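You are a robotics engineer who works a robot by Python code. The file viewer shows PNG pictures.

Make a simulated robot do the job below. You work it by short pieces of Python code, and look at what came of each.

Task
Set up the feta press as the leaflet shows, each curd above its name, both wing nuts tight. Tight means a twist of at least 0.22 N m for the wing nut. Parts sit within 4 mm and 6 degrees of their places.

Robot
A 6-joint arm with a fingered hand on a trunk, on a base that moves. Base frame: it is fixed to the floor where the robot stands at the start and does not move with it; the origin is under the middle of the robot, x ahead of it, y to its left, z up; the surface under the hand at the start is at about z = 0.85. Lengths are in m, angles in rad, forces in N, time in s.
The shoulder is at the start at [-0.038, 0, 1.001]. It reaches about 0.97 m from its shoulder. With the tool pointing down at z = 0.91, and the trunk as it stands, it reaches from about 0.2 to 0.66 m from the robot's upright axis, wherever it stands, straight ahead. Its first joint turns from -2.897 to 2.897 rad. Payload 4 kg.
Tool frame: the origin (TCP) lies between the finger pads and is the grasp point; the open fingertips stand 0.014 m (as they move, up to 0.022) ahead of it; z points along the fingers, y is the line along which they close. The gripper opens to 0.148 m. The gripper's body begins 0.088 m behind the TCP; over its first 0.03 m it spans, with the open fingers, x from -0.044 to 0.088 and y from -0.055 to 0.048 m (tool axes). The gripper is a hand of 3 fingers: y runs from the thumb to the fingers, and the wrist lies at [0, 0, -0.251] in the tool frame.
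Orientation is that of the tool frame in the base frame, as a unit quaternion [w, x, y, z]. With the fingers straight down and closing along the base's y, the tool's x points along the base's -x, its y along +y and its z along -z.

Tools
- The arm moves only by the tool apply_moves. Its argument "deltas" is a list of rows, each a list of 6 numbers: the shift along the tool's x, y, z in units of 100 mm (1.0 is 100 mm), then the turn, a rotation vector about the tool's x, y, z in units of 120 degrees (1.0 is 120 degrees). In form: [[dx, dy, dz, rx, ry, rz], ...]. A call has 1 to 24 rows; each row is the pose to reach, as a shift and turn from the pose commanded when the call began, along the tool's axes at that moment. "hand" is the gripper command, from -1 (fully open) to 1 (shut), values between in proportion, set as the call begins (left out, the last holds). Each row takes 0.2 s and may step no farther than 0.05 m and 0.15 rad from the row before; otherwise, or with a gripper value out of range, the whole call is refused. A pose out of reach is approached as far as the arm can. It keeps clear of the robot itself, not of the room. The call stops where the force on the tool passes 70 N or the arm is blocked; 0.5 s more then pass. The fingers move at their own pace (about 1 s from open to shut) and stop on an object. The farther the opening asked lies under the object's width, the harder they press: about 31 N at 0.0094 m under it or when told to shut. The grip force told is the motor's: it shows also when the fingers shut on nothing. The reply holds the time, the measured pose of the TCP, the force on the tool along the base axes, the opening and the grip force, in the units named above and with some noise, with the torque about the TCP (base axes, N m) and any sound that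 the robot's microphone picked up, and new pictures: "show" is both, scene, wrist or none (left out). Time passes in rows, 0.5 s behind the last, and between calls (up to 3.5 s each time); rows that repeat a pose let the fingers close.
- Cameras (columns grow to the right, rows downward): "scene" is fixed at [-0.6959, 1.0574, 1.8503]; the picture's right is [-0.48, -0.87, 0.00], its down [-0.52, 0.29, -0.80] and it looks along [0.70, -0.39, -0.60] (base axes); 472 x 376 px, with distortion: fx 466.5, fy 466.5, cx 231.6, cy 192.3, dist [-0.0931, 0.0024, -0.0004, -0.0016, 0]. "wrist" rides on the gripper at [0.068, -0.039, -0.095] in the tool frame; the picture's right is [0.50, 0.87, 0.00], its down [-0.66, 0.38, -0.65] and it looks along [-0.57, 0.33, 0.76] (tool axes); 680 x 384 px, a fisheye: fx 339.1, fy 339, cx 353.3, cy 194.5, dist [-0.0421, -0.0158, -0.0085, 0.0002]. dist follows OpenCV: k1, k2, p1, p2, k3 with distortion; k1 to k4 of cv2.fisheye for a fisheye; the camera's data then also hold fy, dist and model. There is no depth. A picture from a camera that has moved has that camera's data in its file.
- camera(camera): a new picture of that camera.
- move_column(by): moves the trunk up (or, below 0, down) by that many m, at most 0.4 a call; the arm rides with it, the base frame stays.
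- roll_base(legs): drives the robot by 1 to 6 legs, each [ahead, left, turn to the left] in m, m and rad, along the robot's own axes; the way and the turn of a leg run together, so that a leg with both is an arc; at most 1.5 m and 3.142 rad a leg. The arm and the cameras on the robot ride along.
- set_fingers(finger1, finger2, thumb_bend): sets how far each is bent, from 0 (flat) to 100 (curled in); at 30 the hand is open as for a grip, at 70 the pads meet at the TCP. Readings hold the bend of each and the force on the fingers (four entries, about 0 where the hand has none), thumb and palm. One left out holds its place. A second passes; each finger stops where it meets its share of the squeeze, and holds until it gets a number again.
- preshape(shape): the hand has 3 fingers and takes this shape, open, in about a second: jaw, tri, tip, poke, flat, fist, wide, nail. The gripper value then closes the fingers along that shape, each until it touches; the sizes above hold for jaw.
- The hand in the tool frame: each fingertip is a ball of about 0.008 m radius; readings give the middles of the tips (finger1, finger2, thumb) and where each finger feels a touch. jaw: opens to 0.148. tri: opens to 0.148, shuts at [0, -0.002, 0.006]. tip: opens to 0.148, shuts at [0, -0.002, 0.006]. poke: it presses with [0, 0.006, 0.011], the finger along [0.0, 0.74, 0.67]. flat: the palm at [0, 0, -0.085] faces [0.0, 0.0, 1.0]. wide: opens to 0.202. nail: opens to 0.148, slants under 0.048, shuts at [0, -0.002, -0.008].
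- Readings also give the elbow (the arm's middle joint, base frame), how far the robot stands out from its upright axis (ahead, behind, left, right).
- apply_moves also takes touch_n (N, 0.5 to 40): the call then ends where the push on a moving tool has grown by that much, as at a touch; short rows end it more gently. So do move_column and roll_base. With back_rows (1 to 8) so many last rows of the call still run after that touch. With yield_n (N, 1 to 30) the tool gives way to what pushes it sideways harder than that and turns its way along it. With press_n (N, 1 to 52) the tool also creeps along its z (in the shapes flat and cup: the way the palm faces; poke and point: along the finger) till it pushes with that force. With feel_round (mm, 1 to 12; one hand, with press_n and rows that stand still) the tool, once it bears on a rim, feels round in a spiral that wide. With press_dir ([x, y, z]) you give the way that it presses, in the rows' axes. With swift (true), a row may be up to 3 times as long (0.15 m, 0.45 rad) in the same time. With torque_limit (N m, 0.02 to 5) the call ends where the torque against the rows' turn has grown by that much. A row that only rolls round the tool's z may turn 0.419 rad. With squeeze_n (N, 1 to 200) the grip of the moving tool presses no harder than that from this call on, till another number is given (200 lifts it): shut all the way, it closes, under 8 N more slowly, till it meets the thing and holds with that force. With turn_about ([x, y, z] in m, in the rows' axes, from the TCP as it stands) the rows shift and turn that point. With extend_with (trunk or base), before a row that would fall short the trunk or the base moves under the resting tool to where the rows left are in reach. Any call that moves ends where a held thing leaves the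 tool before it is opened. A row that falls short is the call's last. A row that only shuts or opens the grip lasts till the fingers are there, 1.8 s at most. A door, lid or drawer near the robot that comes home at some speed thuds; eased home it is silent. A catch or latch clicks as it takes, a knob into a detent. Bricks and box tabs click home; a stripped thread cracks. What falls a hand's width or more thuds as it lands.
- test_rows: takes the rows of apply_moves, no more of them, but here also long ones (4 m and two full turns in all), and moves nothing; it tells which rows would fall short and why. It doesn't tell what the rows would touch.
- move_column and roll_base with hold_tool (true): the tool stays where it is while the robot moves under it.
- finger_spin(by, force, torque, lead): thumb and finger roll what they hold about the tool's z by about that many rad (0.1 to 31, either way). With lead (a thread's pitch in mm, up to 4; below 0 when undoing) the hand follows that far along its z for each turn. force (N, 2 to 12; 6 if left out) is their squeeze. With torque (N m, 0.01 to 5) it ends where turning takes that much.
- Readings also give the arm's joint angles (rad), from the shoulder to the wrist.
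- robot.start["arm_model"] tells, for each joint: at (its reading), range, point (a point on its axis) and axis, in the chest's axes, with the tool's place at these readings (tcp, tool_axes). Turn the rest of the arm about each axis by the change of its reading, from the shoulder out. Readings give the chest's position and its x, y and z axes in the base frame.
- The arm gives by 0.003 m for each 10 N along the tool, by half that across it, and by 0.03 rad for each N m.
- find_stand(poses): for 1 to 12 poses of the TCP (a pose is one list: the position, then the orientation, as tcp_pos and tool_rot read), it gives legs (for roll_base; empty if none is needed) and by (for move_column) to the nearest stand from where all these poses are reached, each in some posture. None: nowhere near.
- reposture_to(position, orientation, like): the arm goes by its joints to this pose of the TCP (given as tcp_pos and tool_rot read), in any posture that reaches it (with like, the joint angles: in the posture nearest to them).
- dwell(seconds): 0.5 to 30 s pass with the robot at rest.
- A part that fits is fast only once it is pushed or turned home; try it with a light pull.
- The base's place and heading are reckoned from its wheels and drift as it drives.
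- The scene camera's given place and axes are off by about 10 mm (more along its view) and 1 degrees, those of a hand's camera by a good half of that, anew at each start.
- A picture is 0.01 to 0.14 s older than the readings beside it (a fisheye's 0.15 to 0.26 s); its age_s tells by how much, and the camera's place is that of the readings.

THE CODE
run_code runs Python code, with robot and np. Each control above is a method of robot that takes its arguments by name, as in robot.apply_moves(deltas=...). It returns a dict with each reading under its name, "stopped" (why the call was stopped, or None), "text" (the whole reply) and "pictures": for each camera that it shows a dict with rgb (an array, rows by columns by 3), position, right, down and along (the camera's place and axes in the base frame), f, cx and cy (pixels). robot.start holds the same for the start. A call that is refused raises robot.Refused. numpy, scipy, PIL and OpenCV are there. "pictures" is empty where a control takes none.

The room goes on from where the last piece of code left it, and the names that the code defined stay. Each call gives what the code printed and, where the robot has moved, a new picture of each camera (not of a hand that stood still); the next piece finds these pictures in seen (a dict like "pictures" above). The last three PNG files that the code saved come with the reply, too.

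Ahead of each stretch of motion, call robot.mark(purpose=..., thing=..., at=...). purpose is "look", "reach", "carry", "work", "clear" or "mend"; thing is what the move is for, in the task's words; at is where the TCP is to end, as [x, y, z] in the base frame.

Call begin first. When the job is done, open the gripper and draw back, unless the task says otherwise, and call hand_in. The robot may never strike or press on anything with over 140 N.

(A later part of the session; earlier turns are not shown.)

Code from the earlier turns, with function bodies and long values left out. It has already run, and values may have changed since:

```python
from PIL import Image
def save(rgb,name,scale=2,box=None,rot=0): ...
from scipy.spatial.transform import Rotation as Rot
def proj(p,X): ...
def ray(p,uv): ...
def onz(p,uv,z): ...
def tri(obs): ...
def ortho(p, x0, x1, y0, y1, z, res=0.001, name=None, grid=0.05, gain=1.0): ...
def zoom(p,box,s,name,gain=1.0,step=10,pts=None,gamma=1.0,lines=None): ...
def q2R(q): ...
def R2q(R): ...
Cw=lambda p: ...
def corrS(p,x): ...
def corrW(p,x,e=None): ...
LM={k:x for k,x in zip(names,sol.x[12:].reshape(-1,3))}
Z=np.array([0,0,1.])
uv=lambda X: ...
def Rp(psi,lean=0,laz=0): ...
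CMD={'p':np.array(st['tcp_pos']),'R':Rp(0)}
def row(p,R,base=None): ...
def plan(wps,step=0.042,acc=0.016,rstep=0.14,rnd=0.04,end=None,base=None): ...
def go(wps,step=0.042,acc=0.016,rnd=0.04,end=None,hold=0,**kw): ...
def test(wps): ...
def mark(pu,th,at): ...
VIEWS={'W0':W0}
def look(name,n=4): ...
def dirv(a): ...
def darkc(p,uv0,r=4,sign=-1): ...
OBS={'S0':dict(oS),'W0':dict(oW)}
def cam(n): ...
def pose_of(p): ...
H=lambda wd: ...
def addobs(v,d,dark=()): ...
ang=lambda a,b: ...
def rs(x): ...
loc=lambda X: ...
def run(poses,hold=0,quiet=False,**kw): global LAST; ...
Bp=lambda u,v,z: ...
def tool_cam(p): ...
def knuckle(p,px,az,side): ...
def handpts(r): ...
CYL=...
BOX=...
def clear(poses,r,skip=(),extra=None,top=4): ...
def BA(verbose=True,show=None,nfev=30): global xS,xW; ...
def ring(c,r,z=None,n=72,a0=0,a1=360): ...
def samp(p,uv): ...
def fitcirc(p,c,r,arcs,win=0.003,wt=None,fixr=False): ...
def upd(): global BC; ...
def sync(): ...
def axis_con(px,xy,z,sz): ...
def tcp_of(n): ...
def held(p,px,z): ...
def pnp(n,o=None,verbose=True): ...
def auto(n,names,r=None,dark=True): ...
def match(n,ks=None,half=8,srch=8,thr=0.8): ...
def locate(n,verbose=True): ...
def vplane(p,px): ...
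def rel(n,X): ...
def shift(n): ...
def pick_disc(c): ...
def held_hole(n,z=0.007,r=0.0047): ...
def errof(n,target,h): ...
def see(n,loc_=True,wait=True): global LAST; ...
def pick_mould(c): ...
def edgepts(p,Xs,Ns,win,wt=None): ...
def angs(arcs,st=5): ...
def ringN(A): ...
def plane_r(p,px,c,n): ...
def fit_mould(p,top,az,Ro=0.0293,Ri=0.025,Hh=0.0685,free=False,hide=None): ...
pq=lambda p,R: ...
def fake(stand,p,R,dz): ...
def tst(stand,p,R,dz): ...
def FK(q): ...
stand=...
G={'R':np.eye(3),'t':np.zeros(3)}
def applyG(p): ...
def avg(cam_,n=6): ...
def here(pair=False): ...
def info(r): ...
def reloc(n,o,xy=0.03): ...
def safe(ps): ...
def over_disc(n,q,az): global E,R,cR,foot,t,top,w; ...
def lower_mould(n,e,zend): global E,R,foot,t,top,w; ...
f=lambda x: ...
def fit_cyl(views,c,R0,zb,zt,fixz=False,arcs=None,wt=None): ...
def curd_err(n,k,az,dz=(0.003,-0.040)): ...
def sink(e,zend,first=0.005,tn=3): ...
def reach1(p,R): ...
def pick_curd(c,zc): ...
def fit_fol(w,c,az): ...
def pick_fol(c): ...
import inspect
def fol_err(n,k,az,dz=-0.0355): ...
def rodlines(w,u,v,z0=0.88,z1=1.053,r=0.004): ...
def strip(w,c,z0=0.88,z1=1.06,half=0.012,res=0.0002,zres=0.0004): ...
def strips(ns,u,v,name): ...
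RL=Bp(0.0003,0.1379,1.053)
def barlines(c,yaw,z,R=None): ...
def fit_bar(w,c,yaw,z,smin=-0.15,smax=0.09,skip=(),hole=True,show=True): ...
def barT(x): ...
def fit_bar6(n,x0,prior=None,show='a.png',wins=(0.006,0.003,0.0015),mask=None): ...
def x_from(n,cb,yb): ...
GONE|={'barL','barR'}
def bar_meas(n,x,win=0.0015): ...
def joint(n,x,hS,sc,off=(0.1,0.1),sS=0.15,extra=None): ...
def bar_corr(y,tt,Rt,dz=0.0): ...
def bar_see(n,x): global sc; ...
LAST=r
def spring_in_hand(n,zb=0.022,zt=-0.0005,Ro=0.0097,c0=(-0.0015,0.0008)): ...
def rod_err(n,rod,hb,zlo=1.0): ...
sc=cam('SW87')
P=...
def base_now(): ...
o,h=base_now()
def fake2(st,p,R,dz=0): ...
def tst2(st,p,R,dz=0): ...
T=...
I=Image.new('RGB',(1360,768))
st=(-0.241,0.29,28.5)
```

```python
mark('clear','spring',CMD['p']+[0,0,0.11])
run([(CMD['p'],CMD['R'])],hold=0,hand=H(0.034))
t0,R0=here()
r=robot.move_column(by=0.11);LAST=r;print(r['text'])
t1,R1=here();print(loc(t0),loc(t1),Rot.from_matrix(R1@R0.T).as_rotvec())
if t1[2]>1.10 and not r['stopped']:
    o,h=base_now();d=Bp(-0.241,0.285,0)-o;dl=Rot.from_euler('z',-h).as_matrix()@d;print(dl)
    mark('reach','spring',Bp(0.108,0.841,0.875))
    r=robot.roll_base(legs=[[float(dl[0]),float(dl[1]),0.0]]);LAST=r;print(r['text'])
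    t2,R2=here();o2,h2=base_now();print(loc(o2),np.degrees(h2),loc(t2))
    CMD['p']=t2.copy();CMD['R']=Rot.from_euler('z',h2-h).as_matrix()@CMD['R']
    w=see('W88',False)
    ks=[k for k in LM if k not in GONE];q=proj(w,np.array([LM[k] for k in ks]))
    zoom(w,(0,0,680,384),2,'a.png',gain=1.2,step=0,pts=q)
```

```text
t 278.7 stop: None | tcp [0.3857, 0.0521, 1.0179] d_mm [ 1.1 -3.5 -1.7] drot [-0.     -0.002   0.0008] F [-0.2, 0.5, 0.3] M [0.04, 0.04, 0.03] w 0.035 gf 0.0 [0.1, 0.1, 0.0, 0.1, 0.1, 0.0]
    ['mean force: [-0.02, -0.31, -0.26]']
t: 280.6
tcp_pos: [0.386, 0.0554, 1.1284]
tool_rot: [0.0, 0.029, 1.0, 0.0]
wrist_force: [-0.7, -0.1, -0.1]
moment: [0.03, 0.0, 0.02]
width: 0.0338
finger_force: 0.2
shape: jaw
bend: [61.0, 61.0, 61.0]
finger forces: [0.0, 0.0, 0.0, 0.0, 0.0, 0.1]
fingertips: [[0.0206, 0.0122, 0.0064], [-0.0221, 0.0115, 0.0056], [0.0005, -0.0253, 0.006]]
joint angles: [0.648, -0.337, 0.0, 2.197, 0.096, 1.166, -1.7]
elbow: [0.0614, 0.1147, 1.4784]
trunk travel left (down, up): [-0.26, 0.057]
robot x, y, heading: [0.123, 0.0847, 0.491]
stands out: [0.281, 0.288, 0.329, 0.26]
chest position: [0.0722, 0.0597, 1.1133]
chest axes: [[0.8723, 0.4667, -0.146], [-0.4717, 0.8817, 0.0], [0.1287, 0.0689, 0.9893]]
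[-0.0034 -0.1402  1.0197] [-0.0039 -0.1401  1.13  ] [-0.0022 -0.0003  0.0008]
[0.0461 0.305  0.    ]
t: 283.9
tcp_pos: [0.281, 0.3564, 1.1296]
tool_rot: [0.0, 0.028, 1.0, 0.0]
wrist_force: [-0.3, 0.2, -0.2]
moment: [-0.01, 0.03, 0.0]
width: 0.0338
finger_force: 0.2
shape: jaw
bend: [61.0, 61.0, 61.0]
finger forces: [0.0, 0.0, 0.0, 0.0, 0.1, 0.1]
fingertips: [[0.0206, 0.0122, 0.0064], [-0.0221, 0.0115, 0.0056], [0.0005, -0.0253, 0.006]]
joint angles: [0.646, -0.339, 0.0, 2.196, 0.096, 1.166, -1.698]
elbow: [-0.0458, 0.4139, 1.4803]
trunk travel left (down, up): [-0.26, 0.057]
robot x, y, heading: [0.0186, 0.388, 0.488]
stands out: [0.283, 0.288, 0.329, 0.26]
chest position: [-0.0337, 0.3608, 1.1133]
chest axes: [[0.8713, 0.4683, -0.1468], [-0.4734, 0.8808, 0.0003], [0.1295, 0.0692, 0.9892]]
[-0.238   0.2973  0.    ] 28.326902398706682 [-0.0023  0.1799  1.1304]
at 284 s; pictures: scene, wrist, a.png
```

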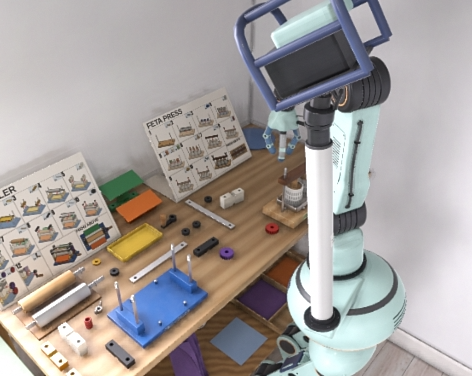

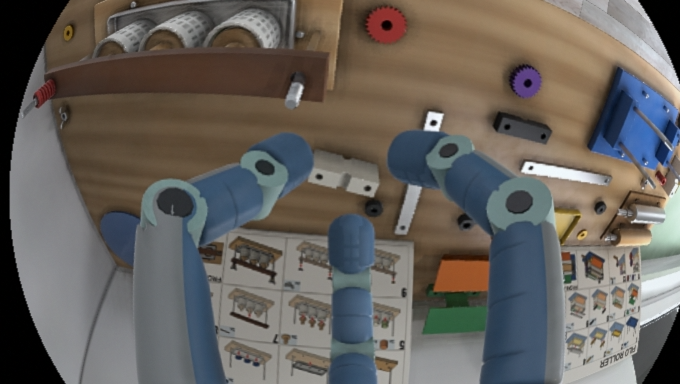

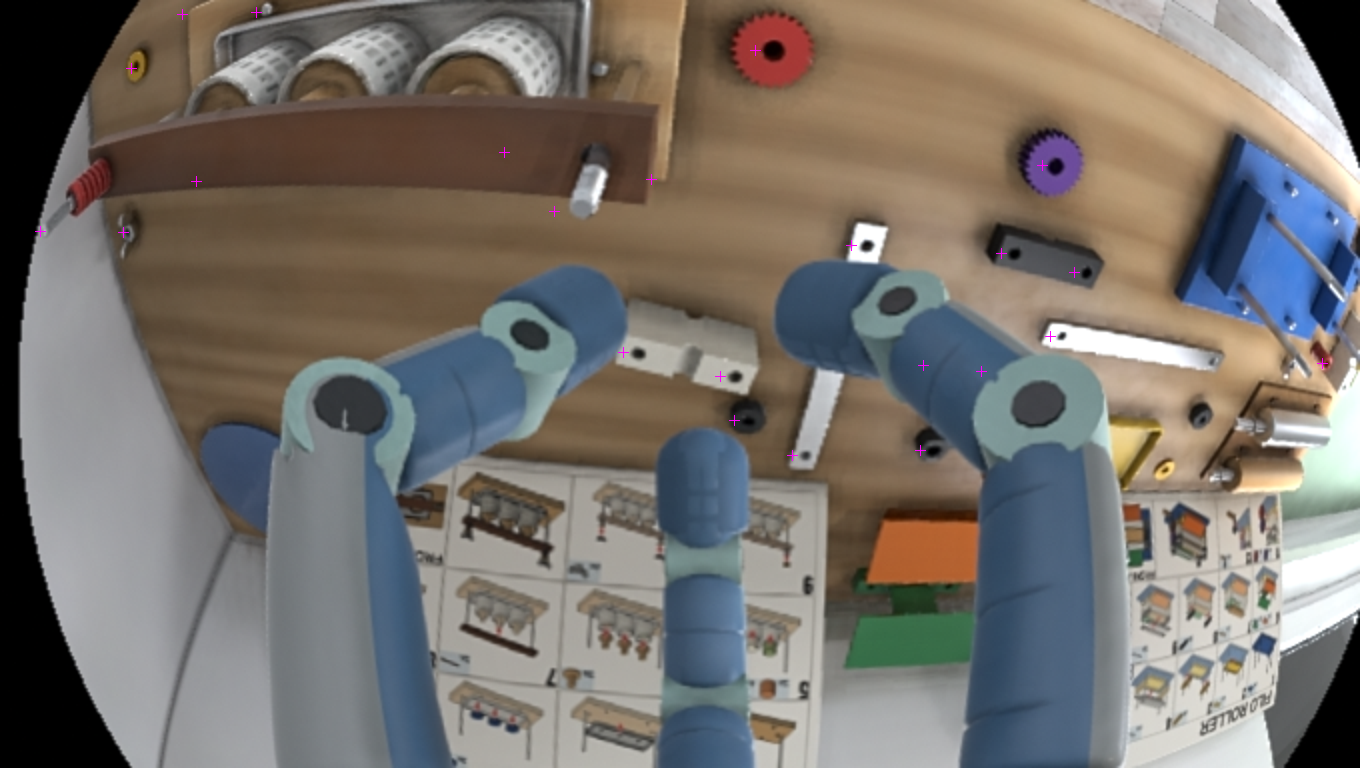

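```python
GONE|={'rodL','rodR','bBR','pBL'}
o={}
for k,q,r_ in (('gR',(386.7,24.7),7),('gP',(527.2,82.7),5),('s1a',(433.3,122.3),5),('s1b',(402.3,227.2),4),('wbR',(319,176.5),5),('wbL',(367.5,188),5),('bk1',(507,126.5),4),('bk2',(543,136),4),('s2a',(530.7,167.7),3.5),('washR',(68,32.5),2.5)):
    o[k]=tuple(darkc(VIEWS['W88'],q,r_))
OBS['W88']=o
w=reloc('W88',o);shift('W88');print(loc(base_now()[0]),np.degrees(base_now()[1]),loc(CMD['p']))
def triS(n,qw,qs):
    a=cam(n);ra=ray(a,qw)[0];rb=ray(sc,qs)[0];A=np.zeros((3,3));b=np.zeros(3)
    for p,r,wt in ((a['position'],ra,1/0.55**2),(sc['position'],rb,1/1.3**2)):
        M=(np.eye(3)-np.outer(r,r))*wt;A+=M;b+=M@p
    return np.linalg.solve(A,b)
a=zoom(w,(590,130,680,260),8,None,gain=1.3,step=10,pts=proj(w,[Bp(0.108,0.841,0.877),Bp(0.131,0.794,0.86),Bp(0.061,0.765,0.99),Bp(0.06,0.575,0.99)]))
b=zoom(w,(260,40,350,130),8,None,gain=1.3,step=10,lines=rodlines(w,0.0003,0.1379,z0=0.998))
I=Image.new('RGB',(1440,1040));I.paste(a,(0,0));I.paste(b,(720,0));I.save('a.png')
print('washer',loc(triS('W88',darkc(w,(582,234),2),(95.9,261))),'blackw',loc(triS('W88',(600.5,206.5),(113.7,270.6))),'strip',loc(triS('W88',(607,179.5),(134.7,277))))
```

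```text
drift [ 0.0044 -0.0081 -0.0012  0.0001 -0.0002 -0.0028] {'gR': (-0.1, 0.2), 'gP': (0.1, -0.1), 's1a': (-0.0, -0.1), 's1b': (-0.0, 0.0), 'wbR': (-0.0, -0.1), 'wbL': (0.2, 0.0), 'bk1': (-0.0, -0.2), 'bk2': (-0.2, -0.0), 's2a': (0.0, 0.3), 'washR': (-0.0, -0.0)}
pnp [ 0.     -0.     -0.0011 -0.     -0.     -0.    ] sd [0.0006 0.0005 0.0005] {'gR': (-0.1, 0.2), 'gP': (0.1, -0.1), 's1a': (-0.0, -0.1), 's1b': (-0.0, 0.0), 'wbR': (-0.0, -0.1), 'wbL': (0.2, 0.0), 'bk1': (-0.0, -0.2), 'bk2': (-0.2, -0.0), 's2a': (0.0, 0.3), 'washR': (0.1, -0.0)}
[-0.2364  0.2889  0.    ] 28.166018732917998 [-0.0013  0.1711  1.1294]
washer [0.2927 0.6851 0.8529] blackw [0.2097 0.6774 0.8586] strip [0.1471 0.6507 0.857 ]
at 284 s; pictures: a.png
```

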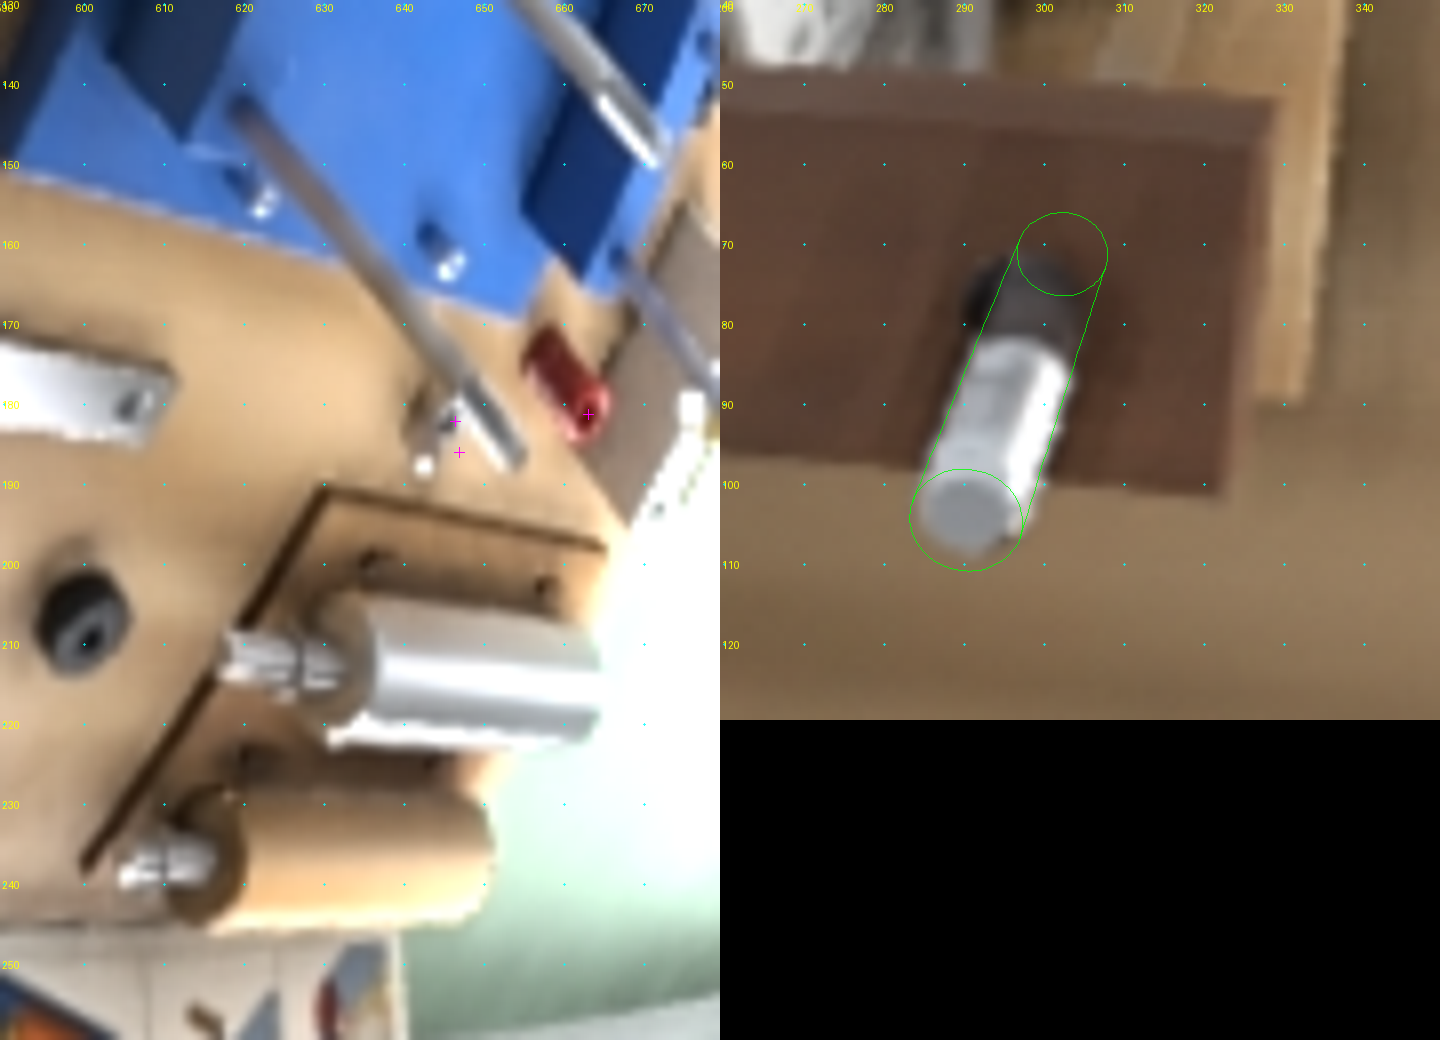

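```python
for k,qw,qs in (('p0',(654,187),(171.5,244)),('p1',(671.5,150),(188,255.3)),('spr',(662.7,181),(87.6,318.8)),('nut',(645.5,181.7),(98.1,308)),('p0b',(619.5,143),(174.3,270)),('sh1',(618.5,212),(102.5,276.3)),('sh2',(605,238),(83.5,267.5)),('plank',(630.5,191),(100.7,296))):
    X=triS('W88',qw,qs);print(k,loc(X).round(4),(proj(w,X)[0]-qw).round(1),(proj(sc,X)[0]-qs).round(1))
print('p2 base',loc(onz(sc,(121.3,309.5),0.885)[0]),[(z,proj(sc,Bp(0.061,0.765,z))[0].round(1)) for z in (0.99,1.0,1.01)])
for k in list(CYL):
    if k.startswith('post'): CYL.pop(k)
CYL.update(post0=(0.062,0.572,0.006,1.005),post1=(-0.003,0.572,0.006,1.005),post2=(0.061,0.765,0.006,1.005),post3=(-0.002,0.764,0.006,1.005),nutL=(0.13,0.794,0.022,0.875),slvL=(0.108,0.841,0.01,0.877),blackw=(0.21,0.678,0.012,0.862),washL=(0.2915,0.686,0.013,0.856),sprR=(0,-0.1375,0.01,1.026))
BOX.update(blue=(-0.056,0.097,0.55,0.795,0.863),blueL=(-0.02,0.075,0.752,0.778,0.886),blueR=(-0.02,0.075,0.56,0.586,0.886),wbL=(0.05,0.138,0.886,0.914,0.887),plank=(0.165,0.30,0.76,0.96,0.858),roll=(0.176,0.295,0.775,0.94,0.908),sh1=(0.191,0.203,0.722,0.78,0.892),sh2=(0.26,0.275,0.74,0.78,0.892),ytray=(0.225,0.305,0.48,0.635,0.868),bar=(-0.017,0.017,-0.157,0.157,1.014))
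for i in range(8): BOX['lf%d'%i]=(0.325+0.018*i,0.55,0.55,0.98,0.883+0.033*i)
tgt=Bp(0.108,0.841,0.918);RS=Rp(2)
ps=plan([(Bp(0.12,0.60,1.075),None),(Bp(0.112,0.835,1.035),RS),(tgt,None)],rnd=0.05,end=0.012)
clear(ps,0.025,skip=('slvL',),top=6);print(safe(ps))
```

```text
p0 [0.053  0.5808 0.9992] [-0. -0.] [-0.1 -0.2]
p1 [-0.0089  0.5811  0.9985] [-0.  -0.3] [-0.5 -0.6]
spr [0.1083 0.84   0.8761] [-0.   0.1] [0.2 0. ]
nut [0.132  0.7924 0.8579] [-0.   0.1] [0.3 0.1]
p0b [0.0521 0.5797 0.8985] [-0.   0.1] [0.2 0.1]
sh1 [0.2025 0.7218 0.8778] [-0.   0.1] [0.1 0.1]
sh2 [0.2763 0.7373 0.8773] [-0.  -0.1] [-0.3 -0.5]
plank [0.1653 0.7597 0.853 ] [-0.   0.2] [0.4 0.3]
p2 base [0.0612 0.7648 0.885 ] [(0.99, array([115.5, 282.2])), (1.0, array([114.9, 279.4])), (1.01, array([114.3, 276.6]))]
22 rows [('post2', (0.025, 20)), ('wbL', (0.028, 21)), ('roll', (0.029, 21)), ('nutL', (0.032, 21)), ('post3', (0.043, 21)), ('blue', (0.045, 21))]
True
at 284 s; pictures: scene, wrist
```

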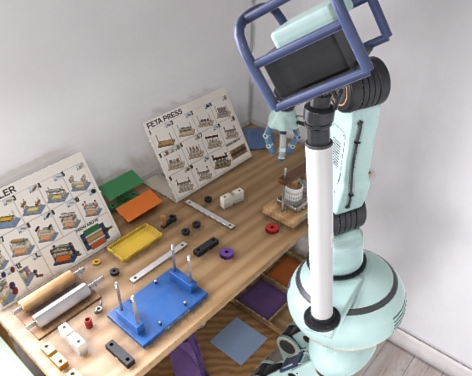

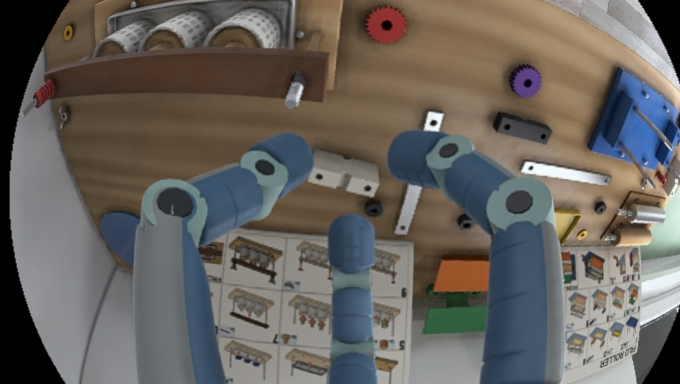

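```python
CYL.update(post0=(0.053,0.581,0.005,1.001),post1=(-0.009,0.581,0.005,1.001),post2=(0.053,0.777,0.005,1.001),post3=(-0.01,0.777,0.005,1.001))
BOX.update(blueL=(-0.026,0.068,0.762,0.79,0.90),blueR=(-0.026,0.068,0.567,0.594,0.90))
c=clear(ps,0.025,skip=('slvL',),top=4)
if c>0.01:
    mark('reach','spring',Bp(0.108,0.841,0.875))
    run(ps)
    w=see('W89',False);t,R=tcp_of('W89');print(loc(t),t-CMD['p'])
    zoom(w,(0,0,680,384),2,'a.png',gain=1.0,step=0,pts=proj(w,[Bp(0.1083,0.84,0.8765),Bp(0.132,0.7924,0.859),Bp(0.053,0.777,0.899),Bp(0.21,0.678,0.86),Bp(0.2915,0.686,0.855),Bp(0.1653,0.7597,0.853)]))
```

```text
22 rows [('post2', (0.026, 21)), ('wbL', (0.028, 21)), ('roll', (0.029, 21)), ('nutL', (0.032, 21))]
t 289.1 stop: None | tcp [0.1522, 1.0112, 0.9188] d_mm [-0.9 -0.8  0.8] drot [ 0.0001 -0.004   0.0027] F [-0.3, 0.3, -0.8] M [0.0, 0.01, 0.02] w 0.0338 gf 0.0 [0.1, 0.0, 0.1, 0.0, 0.1, 0.0]
[0.1068 0.8401 0.9178] [-0.0008 -0.0012 -0.0002]
at 290 s; pictures: scene, wrist, a.png
```

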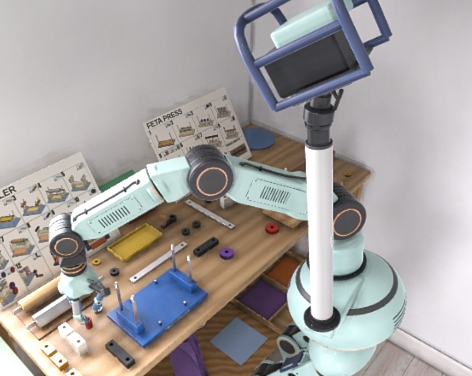

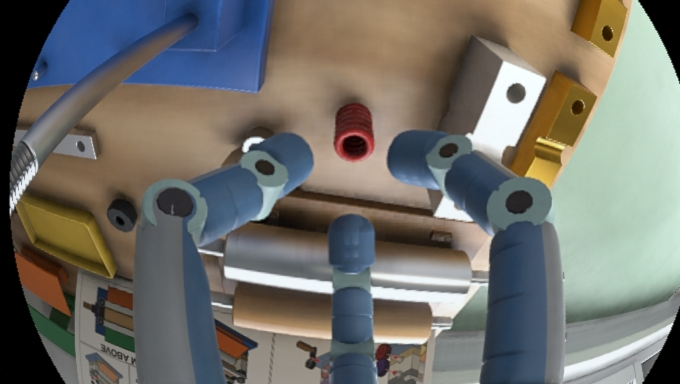

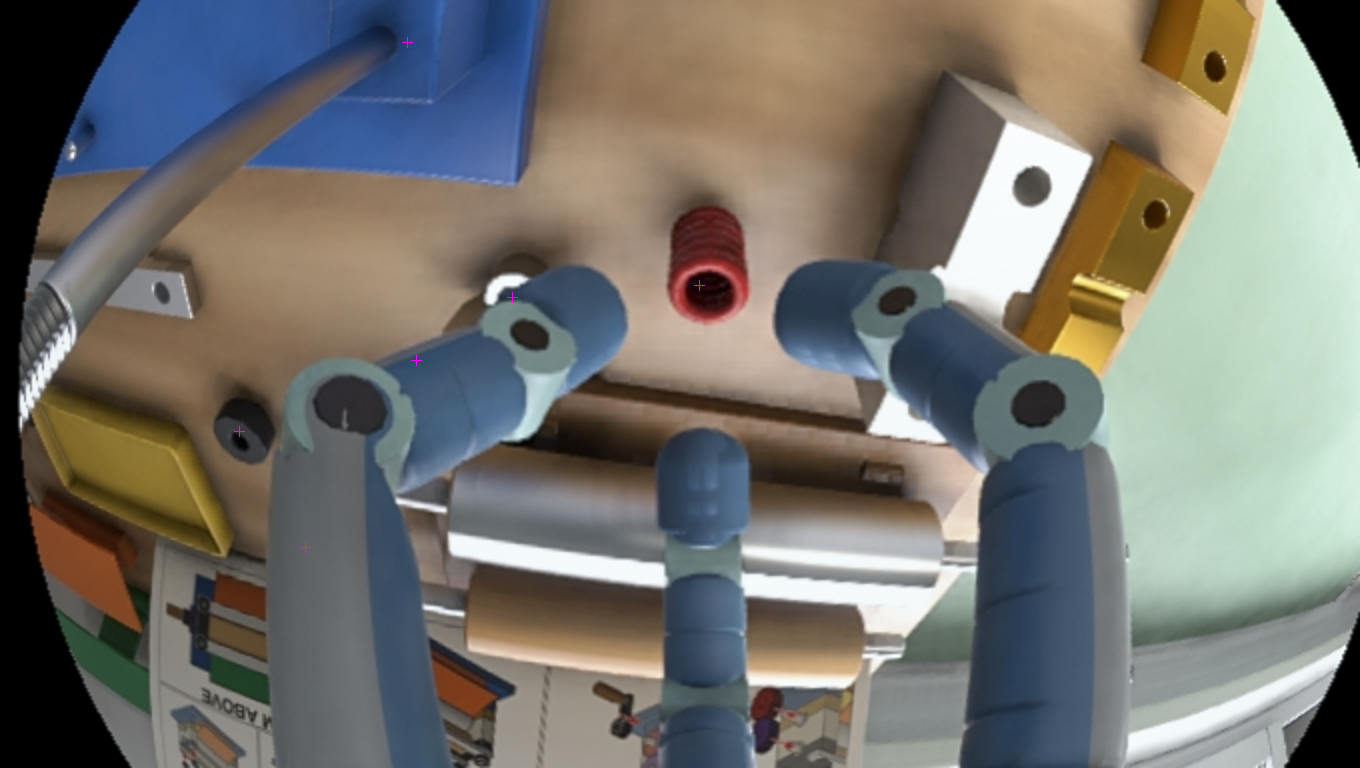

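```python
c0=Bp(0.1083,0.842,0.8765)
a=fitcirc(w,c0,0.0097,[(212+80,212+280)],win=0.003,wt=[-1,2,2]);b=fitcirc(w,c0,0.0054,[(0,360)],win=0.002,wt=[1,0,0]);print(loc(a[0]),a[1],loc(b[0]),b[1])
print('white block top',loc(onz(w,[(503.5,61),(545,77.5),(468,135),(435,216)],0.891)),'foot',loc(onz(w,[(473,36),(440,128)],0.851)))
zoom(w,(290,80,420,190),8,'a.png',gain=1.1,step=0,lines=[proj(w,ring(a[0],a[1])),proj(w,ring(b[0],b[1])),proj(w,ring(a[0],a[1],0.852))])
shift('W89')
cS=(a[0]+b[0])/2;cS[2]=0.869
g=cS-RS@np.array([-0.0002,0.001,0.006])
ps=plan([(g,None)],step=0.014,acc=0.008,end=0.005)
BOX['wbL']=(0.05,0.14,0.886,0.914,0.892)
c=clear(ps,0.025,skip=('slvL',),top=4)
```

```text
[0.1086 0.8419 0.8765] 0.009498760451573263 [0.1099 0.8428 0.8765] 0.005937114042744217
white block top [[0.0481 0.8891 0.891 ]
 [0.0479 0.9113 0.891 ]
 [0.0846 0.8869 0.891 ]
 [0.1333 0.8894 0.891 ]] foot [[0.0482 0.8899 0.851 ]
 [0.1041 0.8902 0.851 ]]
5 rows [('nutL', (0.005, 4)), ('wbL', (0.005, 4)), ('roll', (0.011, 4)), ('blue', (0.014, 4))]
at 290 s; pictures: a.png
```

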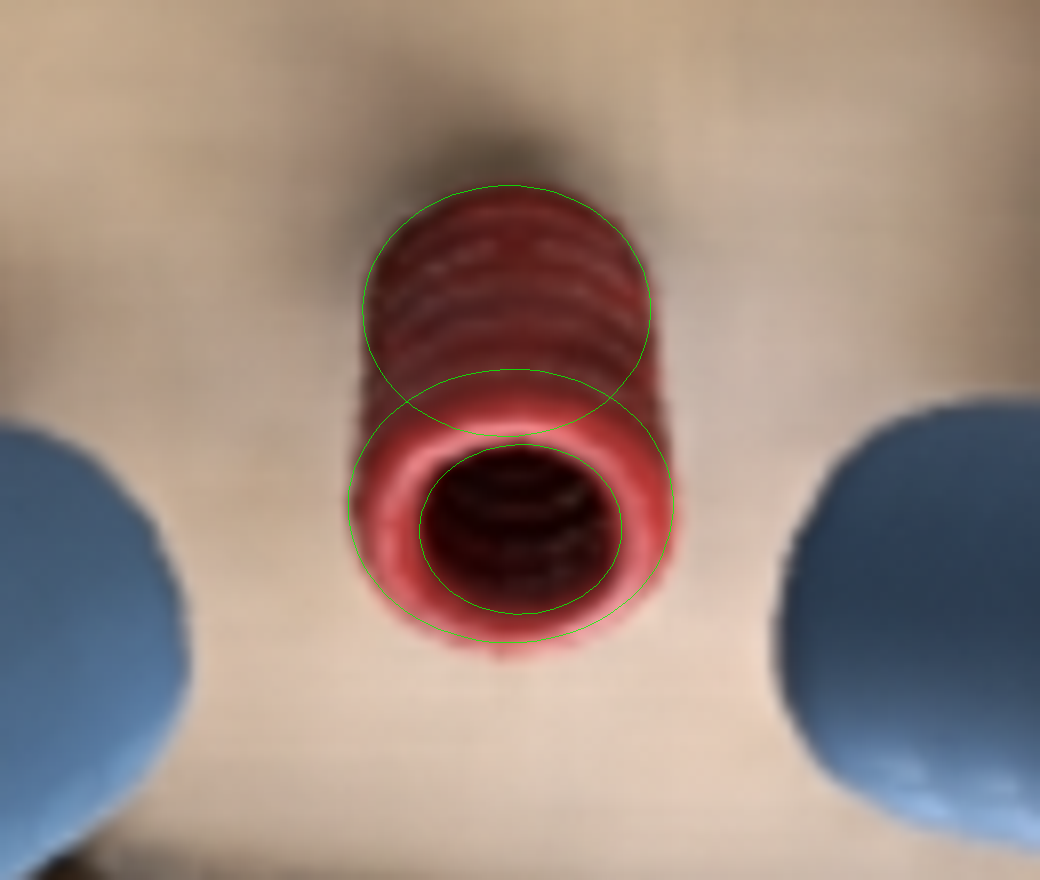

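```python
r=run(ps,touch_n=3)
if not r['stopped']:
    r=run([(CMD['p'],CMD['R'])],hold=5,hand=1,squeeze_n=8);print(r['fingertips'],r['bend'])
    w=see('W90',False,wait=False);print(loc(tcp_of('W90')[0]))
    zoom(w,(130,60,420,260),4,'b.png',gain=1.1,step=10)
    if 0.012<r['width']<0.02 and r['finger_force']>4:
        CYL.pop('slvL');GONE.add('slvL')
        p0=CMD['p'].copy();hb=np.array([-0.0005,0.0005,0.0245])
        tgt=RL+0.007*Z-RS@hb
        ps=plan([(p0+[0,0,0.17],None),(Bp(0.11,0.55,1.085),None),(tgt+[0,0,0.01],None),(tgt,None)],rnd=0.05,end=0.01)
        c=clear(ps[1:],0.016,extra=np.array([np.r_[hb-0.005*Z,0.007]]),top=4)
        if c>0.003 and safe(ps):
            mark('carry','spring',np.r_[tgt[:2],1.022])
            run(ps)
            w=see('W91');t,R=tcp_of('W91');print(loc(t),t-CMD['p'])
            sb,st=spring_in_hand('W91',c0=(-0.0005,0.0005))
            e=rod_err('W91',RL,np.r_[sb[:2],0.024])
            L=[proj(w,ring(t+R@np.r_[sb[:2],0.022],0.0097))]+rodlines(w,0.0003,0.1379,z0=1.012)
            zoom(w,(280,50,420,250),6,'c.png',gain=1.5,step=0,lines=L)
```

```text
t 291.8 stop: None | tcp [0.1529, 1.0133, 0.8755] d_mm [-0.7  0.6  0.5] drot [ 0.0001 -0.004   0.0027] F [-0.8, -0.3, -0.1] M [-0.01, 0.0, 0.01] w 0.0338 gf 0.1 [0.1, 0.0, 0.0, 0.0, 0.1, 0.1]
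t 294.2 stop: None | tcp [0.1528, 1.0133, 0.8758] d_mm [-0.8  0.6  0.8] drot [ 0.0021 -0.004   0.0047] F [0.5, -0.1, 0.5] M [-0.03, 0.02, 0.02] w 0.0161 gf 7.8 [7.4, 7.1, 0.0, 0.0, 6.4, 0.0]
    ['mean force: [0.03, -0.1, -0.09]', 'touch: [[0.0076, 0.0047, 0.0064], [-0.0088, 0.0068, 0.0062], [-0.0002, -0.0083, 0.0053]]']
[[0.0125, 0.0069, 0.0063], [-0.0148, 0.0083, 0.0058], [0.0002, -0.0139, 0.0048]] [67.0, 65.0, 66.0]
[0.1077 0.8422 0.8752]
23 rows [('rodL', (0.004, 22)), ('nutL', (0.013, 0)), ('wbL', (0.015, 0)), ('roll', (0.021, 0))]
t 299.5 stop: None | tcp [0.2942, 0.314, 1.0851] d_mm [ 0.9 -0.2  0.6] drot [ 0.     -0.002   0.0047] F [-0.3, -0.8, -1.5] M [-0.02, -0.02, -0.01] w 0.0164 gf 8.2 [7.7, 7.8, 0.0, 0.0, 5.2, 0.0]
    ['touch: [[0.007, 0.0054, 0.005], [-0.01, 0.0061, 0.0042], [0.0002, -0.0075, 0.0048]]']
pnp [-0.0011  0.0011 -0.0004  0.0008  0.0008  0.0004] sd [0.0006 0.0006 0.0005] {'gR': (0.2, 0.2), 'gP': (-0.1, -0.2), 'bk1': (0.2, 0.1), 'bk2': (-0.2, -0.2), 's1a': (0.2, -0.2), 's1b': (-0.1, 0.1), 's2a': (0.0, 0.1), 'nutR': (0.1, -0.0)}
[0.0001 0.1387 1.085 ] [0.     0.0012 0.0005]
bottom (array([-0.0014,  0.0016,  0.022 ]), 0.0097, np.float64(0.0001041426399483996)) top (array([-0.0029,  0.0028, -0.0005]), np.float64(0.009343829046566374), np.float64(0.00014435701958737546))
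edges mm [(np.float64(-4.2), 10.5), (np.float64(2.2), 24.8), (np.float64(3.8), 42.6), (np.float64(11.4), 3.6)] nn [-0.5223  0.8528  0.    ]
err mm [-0.84 -2.44 -7.95]
at 300 s; pictures: scene, wrist, b.png, a.png, c.png
```

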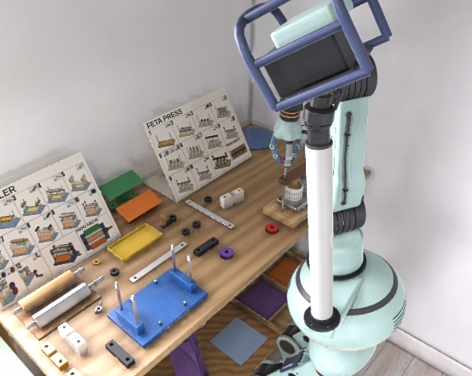

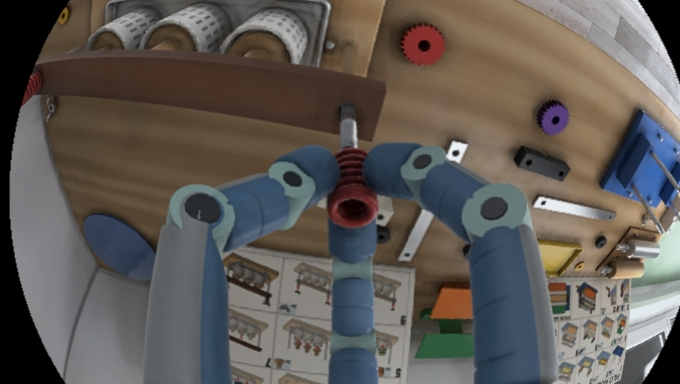

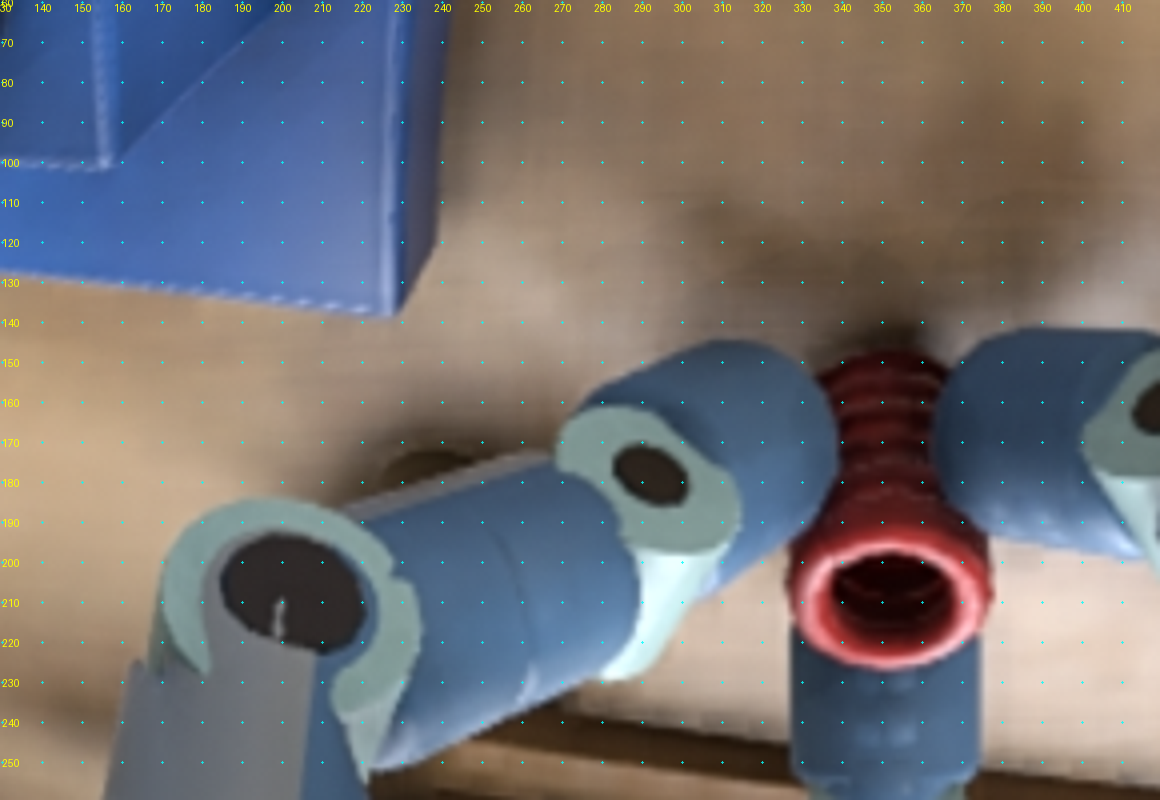

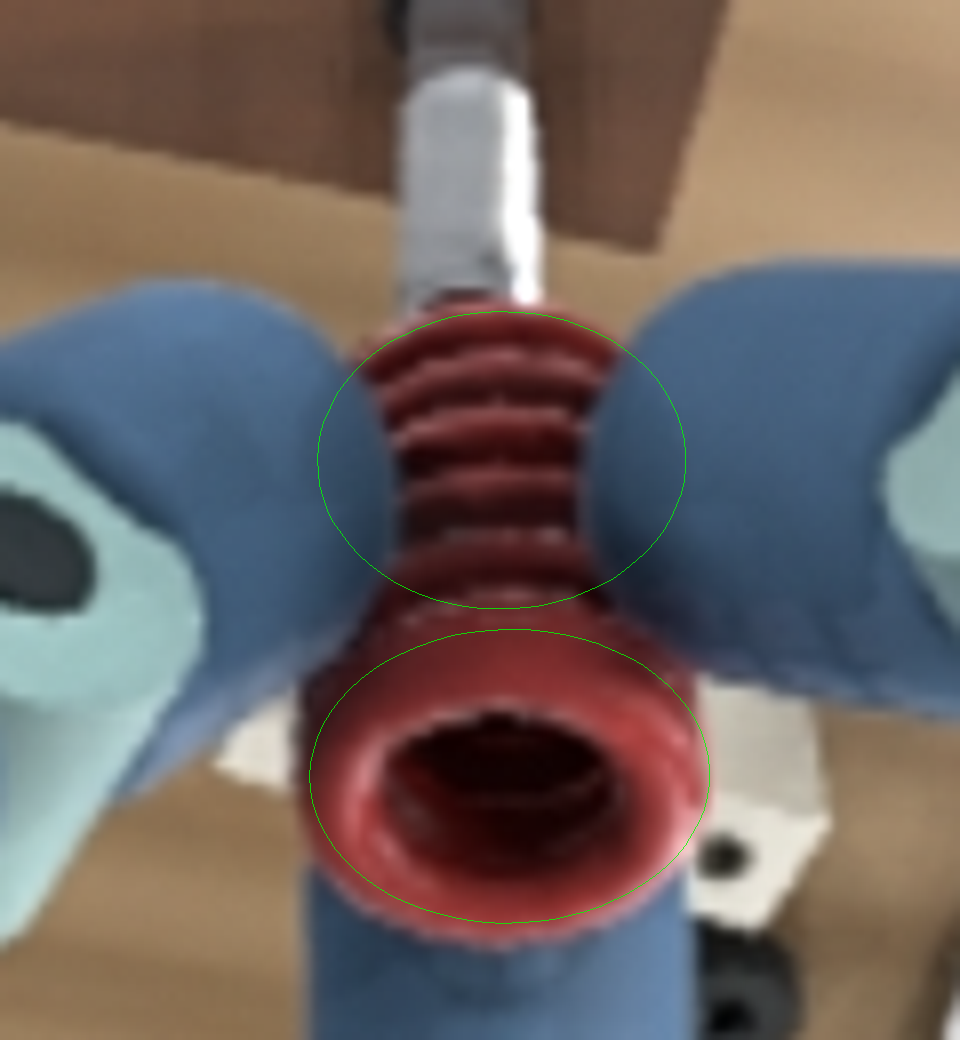

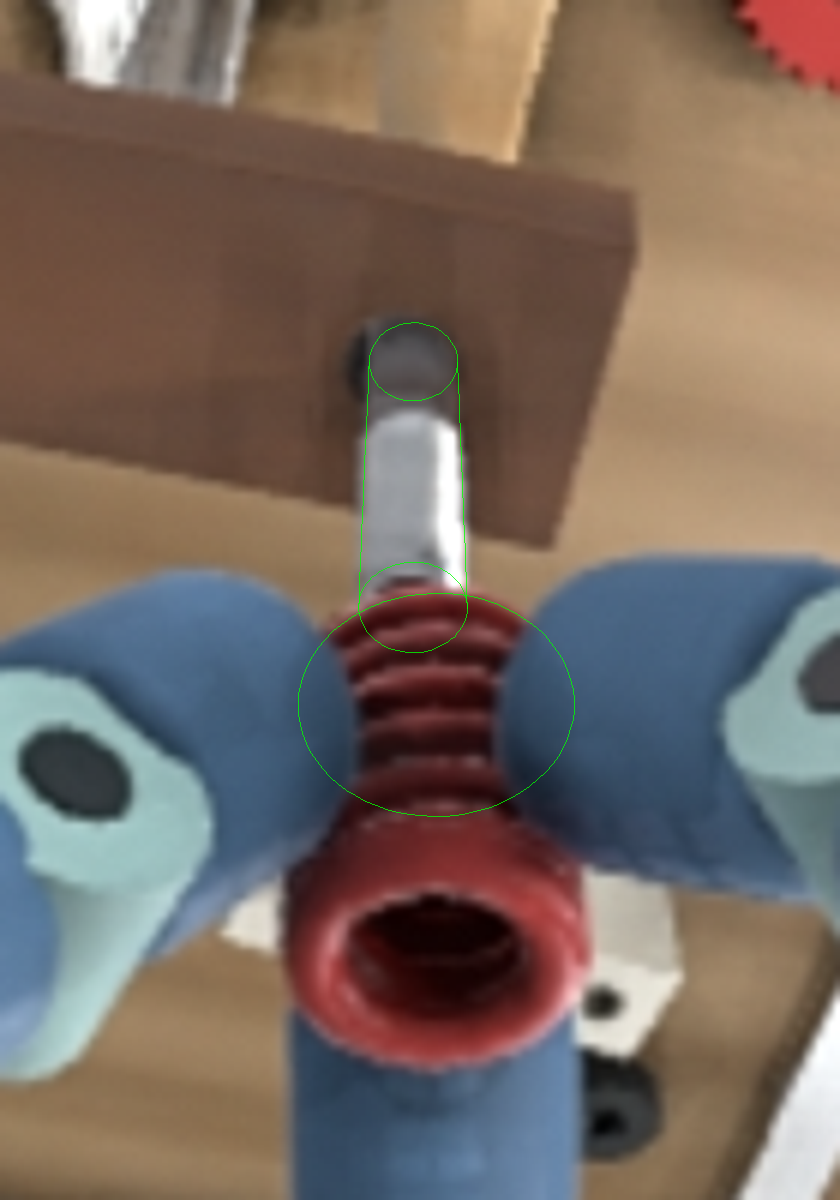

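```python
shift('W91')
r=sink([-0.00095,-0.00225],1.0225,first=0.004,tn=8);print(CMD['p'],r['fingertips'])
w=see('W92');t,R=tcp_of('W92');print(loc(t),LAST['text'][:160])
VIEWS['SW92']=avg('scene',8);sc=cam('SW92')
zoom(sc,(255,135,335,215),10,'a.png',gain=1.3,step=0,lines=[proj(sc,L) for L in barlines(Bp(0,0,0),0,0.998)])
```

```text
t 301.2 stop: stopped in row 4: the force on the tool changed by as much as was asked; the commanded pose now lies on the row's line, as far along as the tool got | tcp [0.2957, 0.3127, 1.0769] d_mm [ 3.3 -0.6  0.1] drot [-0.002  -0.002   0.0047] F [-0.3, -0.2, 1.2] M [-0.01, 0.05, 0.0] w 0.0171 gf 7.6 [8.4, 8.0, 0.0, 0.0, 5.2, 0.1]
    ['touch: [[0.0065, 0.0057, 0.0057], [-0.0096, 0.0077, 0.0049], [0.0001, -0.0086, 0.0053]]']
[0.2924 0.3133 1.0768] [[0.0118, 0.0074, 0.0052], [-0.0146, 0.0086, 0.006], [0.0002, -0.0139, 0.0048]]
pnp [-0.0019  0.0003  0.0006  0.0004  0.0007 -0.0003] sd [0.0006 0.0005 0.0005] {'gR': (0.2, 0.1), 'gP': (0.1, -0.2), 'bk1': (0.1, -0.3), 'bk2': (-0.0, -0.3), 's1a': (-0.0, 0.6), 's1b': (0.1, 0.2), 's2a': (0.0, 0.3), 'n3': (-1.5, -0.3), 'wbL': (0.1, 0.1), 'nutR': (-0.1, -0.0)}
[0.0002 0.1362 1.0775] t: 301.8
tcp_pos: [0.2942, 0.3246, 1.077]
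tool_rot: [0.001, -0.018, 1.0, -0.001]
wrist_force: [-0.3, -0.3, 1.1]
mean force: [-0.44, 0.14, 0.42]
moment: [0.01, 0
at 302 s; pictures: scene, wrist, a.png
```

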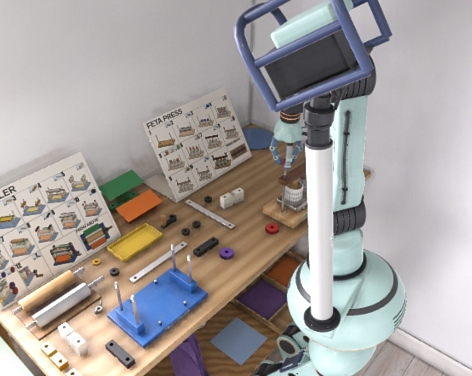

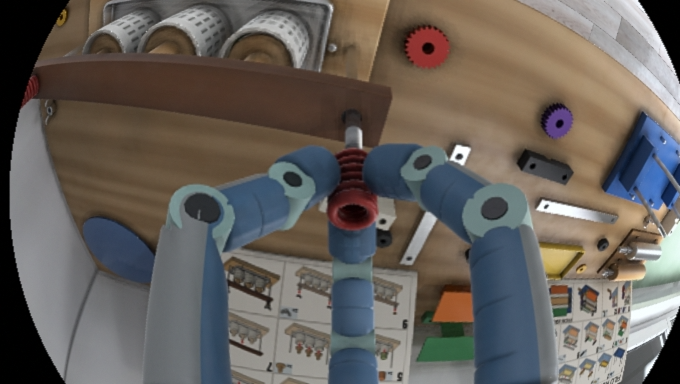

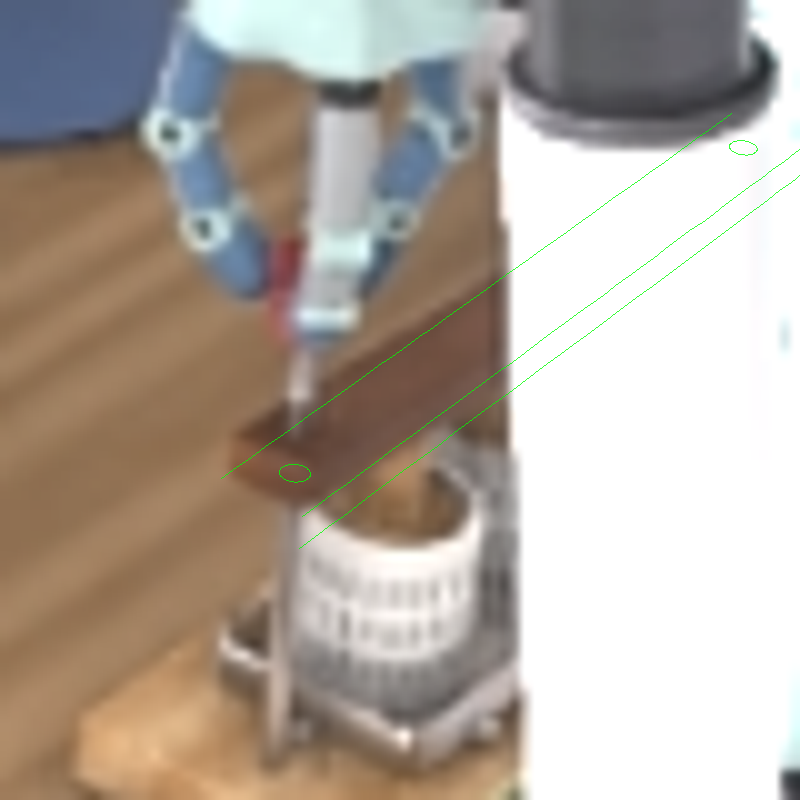

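```python
sb,st=spring_in_hand('W92',c0=(-0.001,0.001))
e=rod_err('W92',RL,np.r_[sb[:2],0.024])
L=[proj(w,ring(t+R@np.r_[sb[:2],0.022],0.0097))]+rodlines(w,0.0003,0.1379,z0=1.012)
zoom(w,(290,90,420,240),7,'c.png',gain=1.5,step=0,lines=L)
```

```text
bottom (array([-0.0014,  0.0018,  0.022 ]), 0.0097, np.float64(0.0001493996084685461)) top (array([ 0.0008, -0.0003, -0.0005]), np.float64(0.010038381680095633), np.float64(0.0006044116966292786))
edges mm [(np.float64(-4.2), 6.9), (np.float64(2.2), 23.1), (np.float64(3.8), 42.9), (np.float64(11.4), 3.2)] nn [-0.5478  0.8366  0.    ]
err mm [-1.85 -0.26 -0.52]
at 302 s; pictures: a.png, c.png
```

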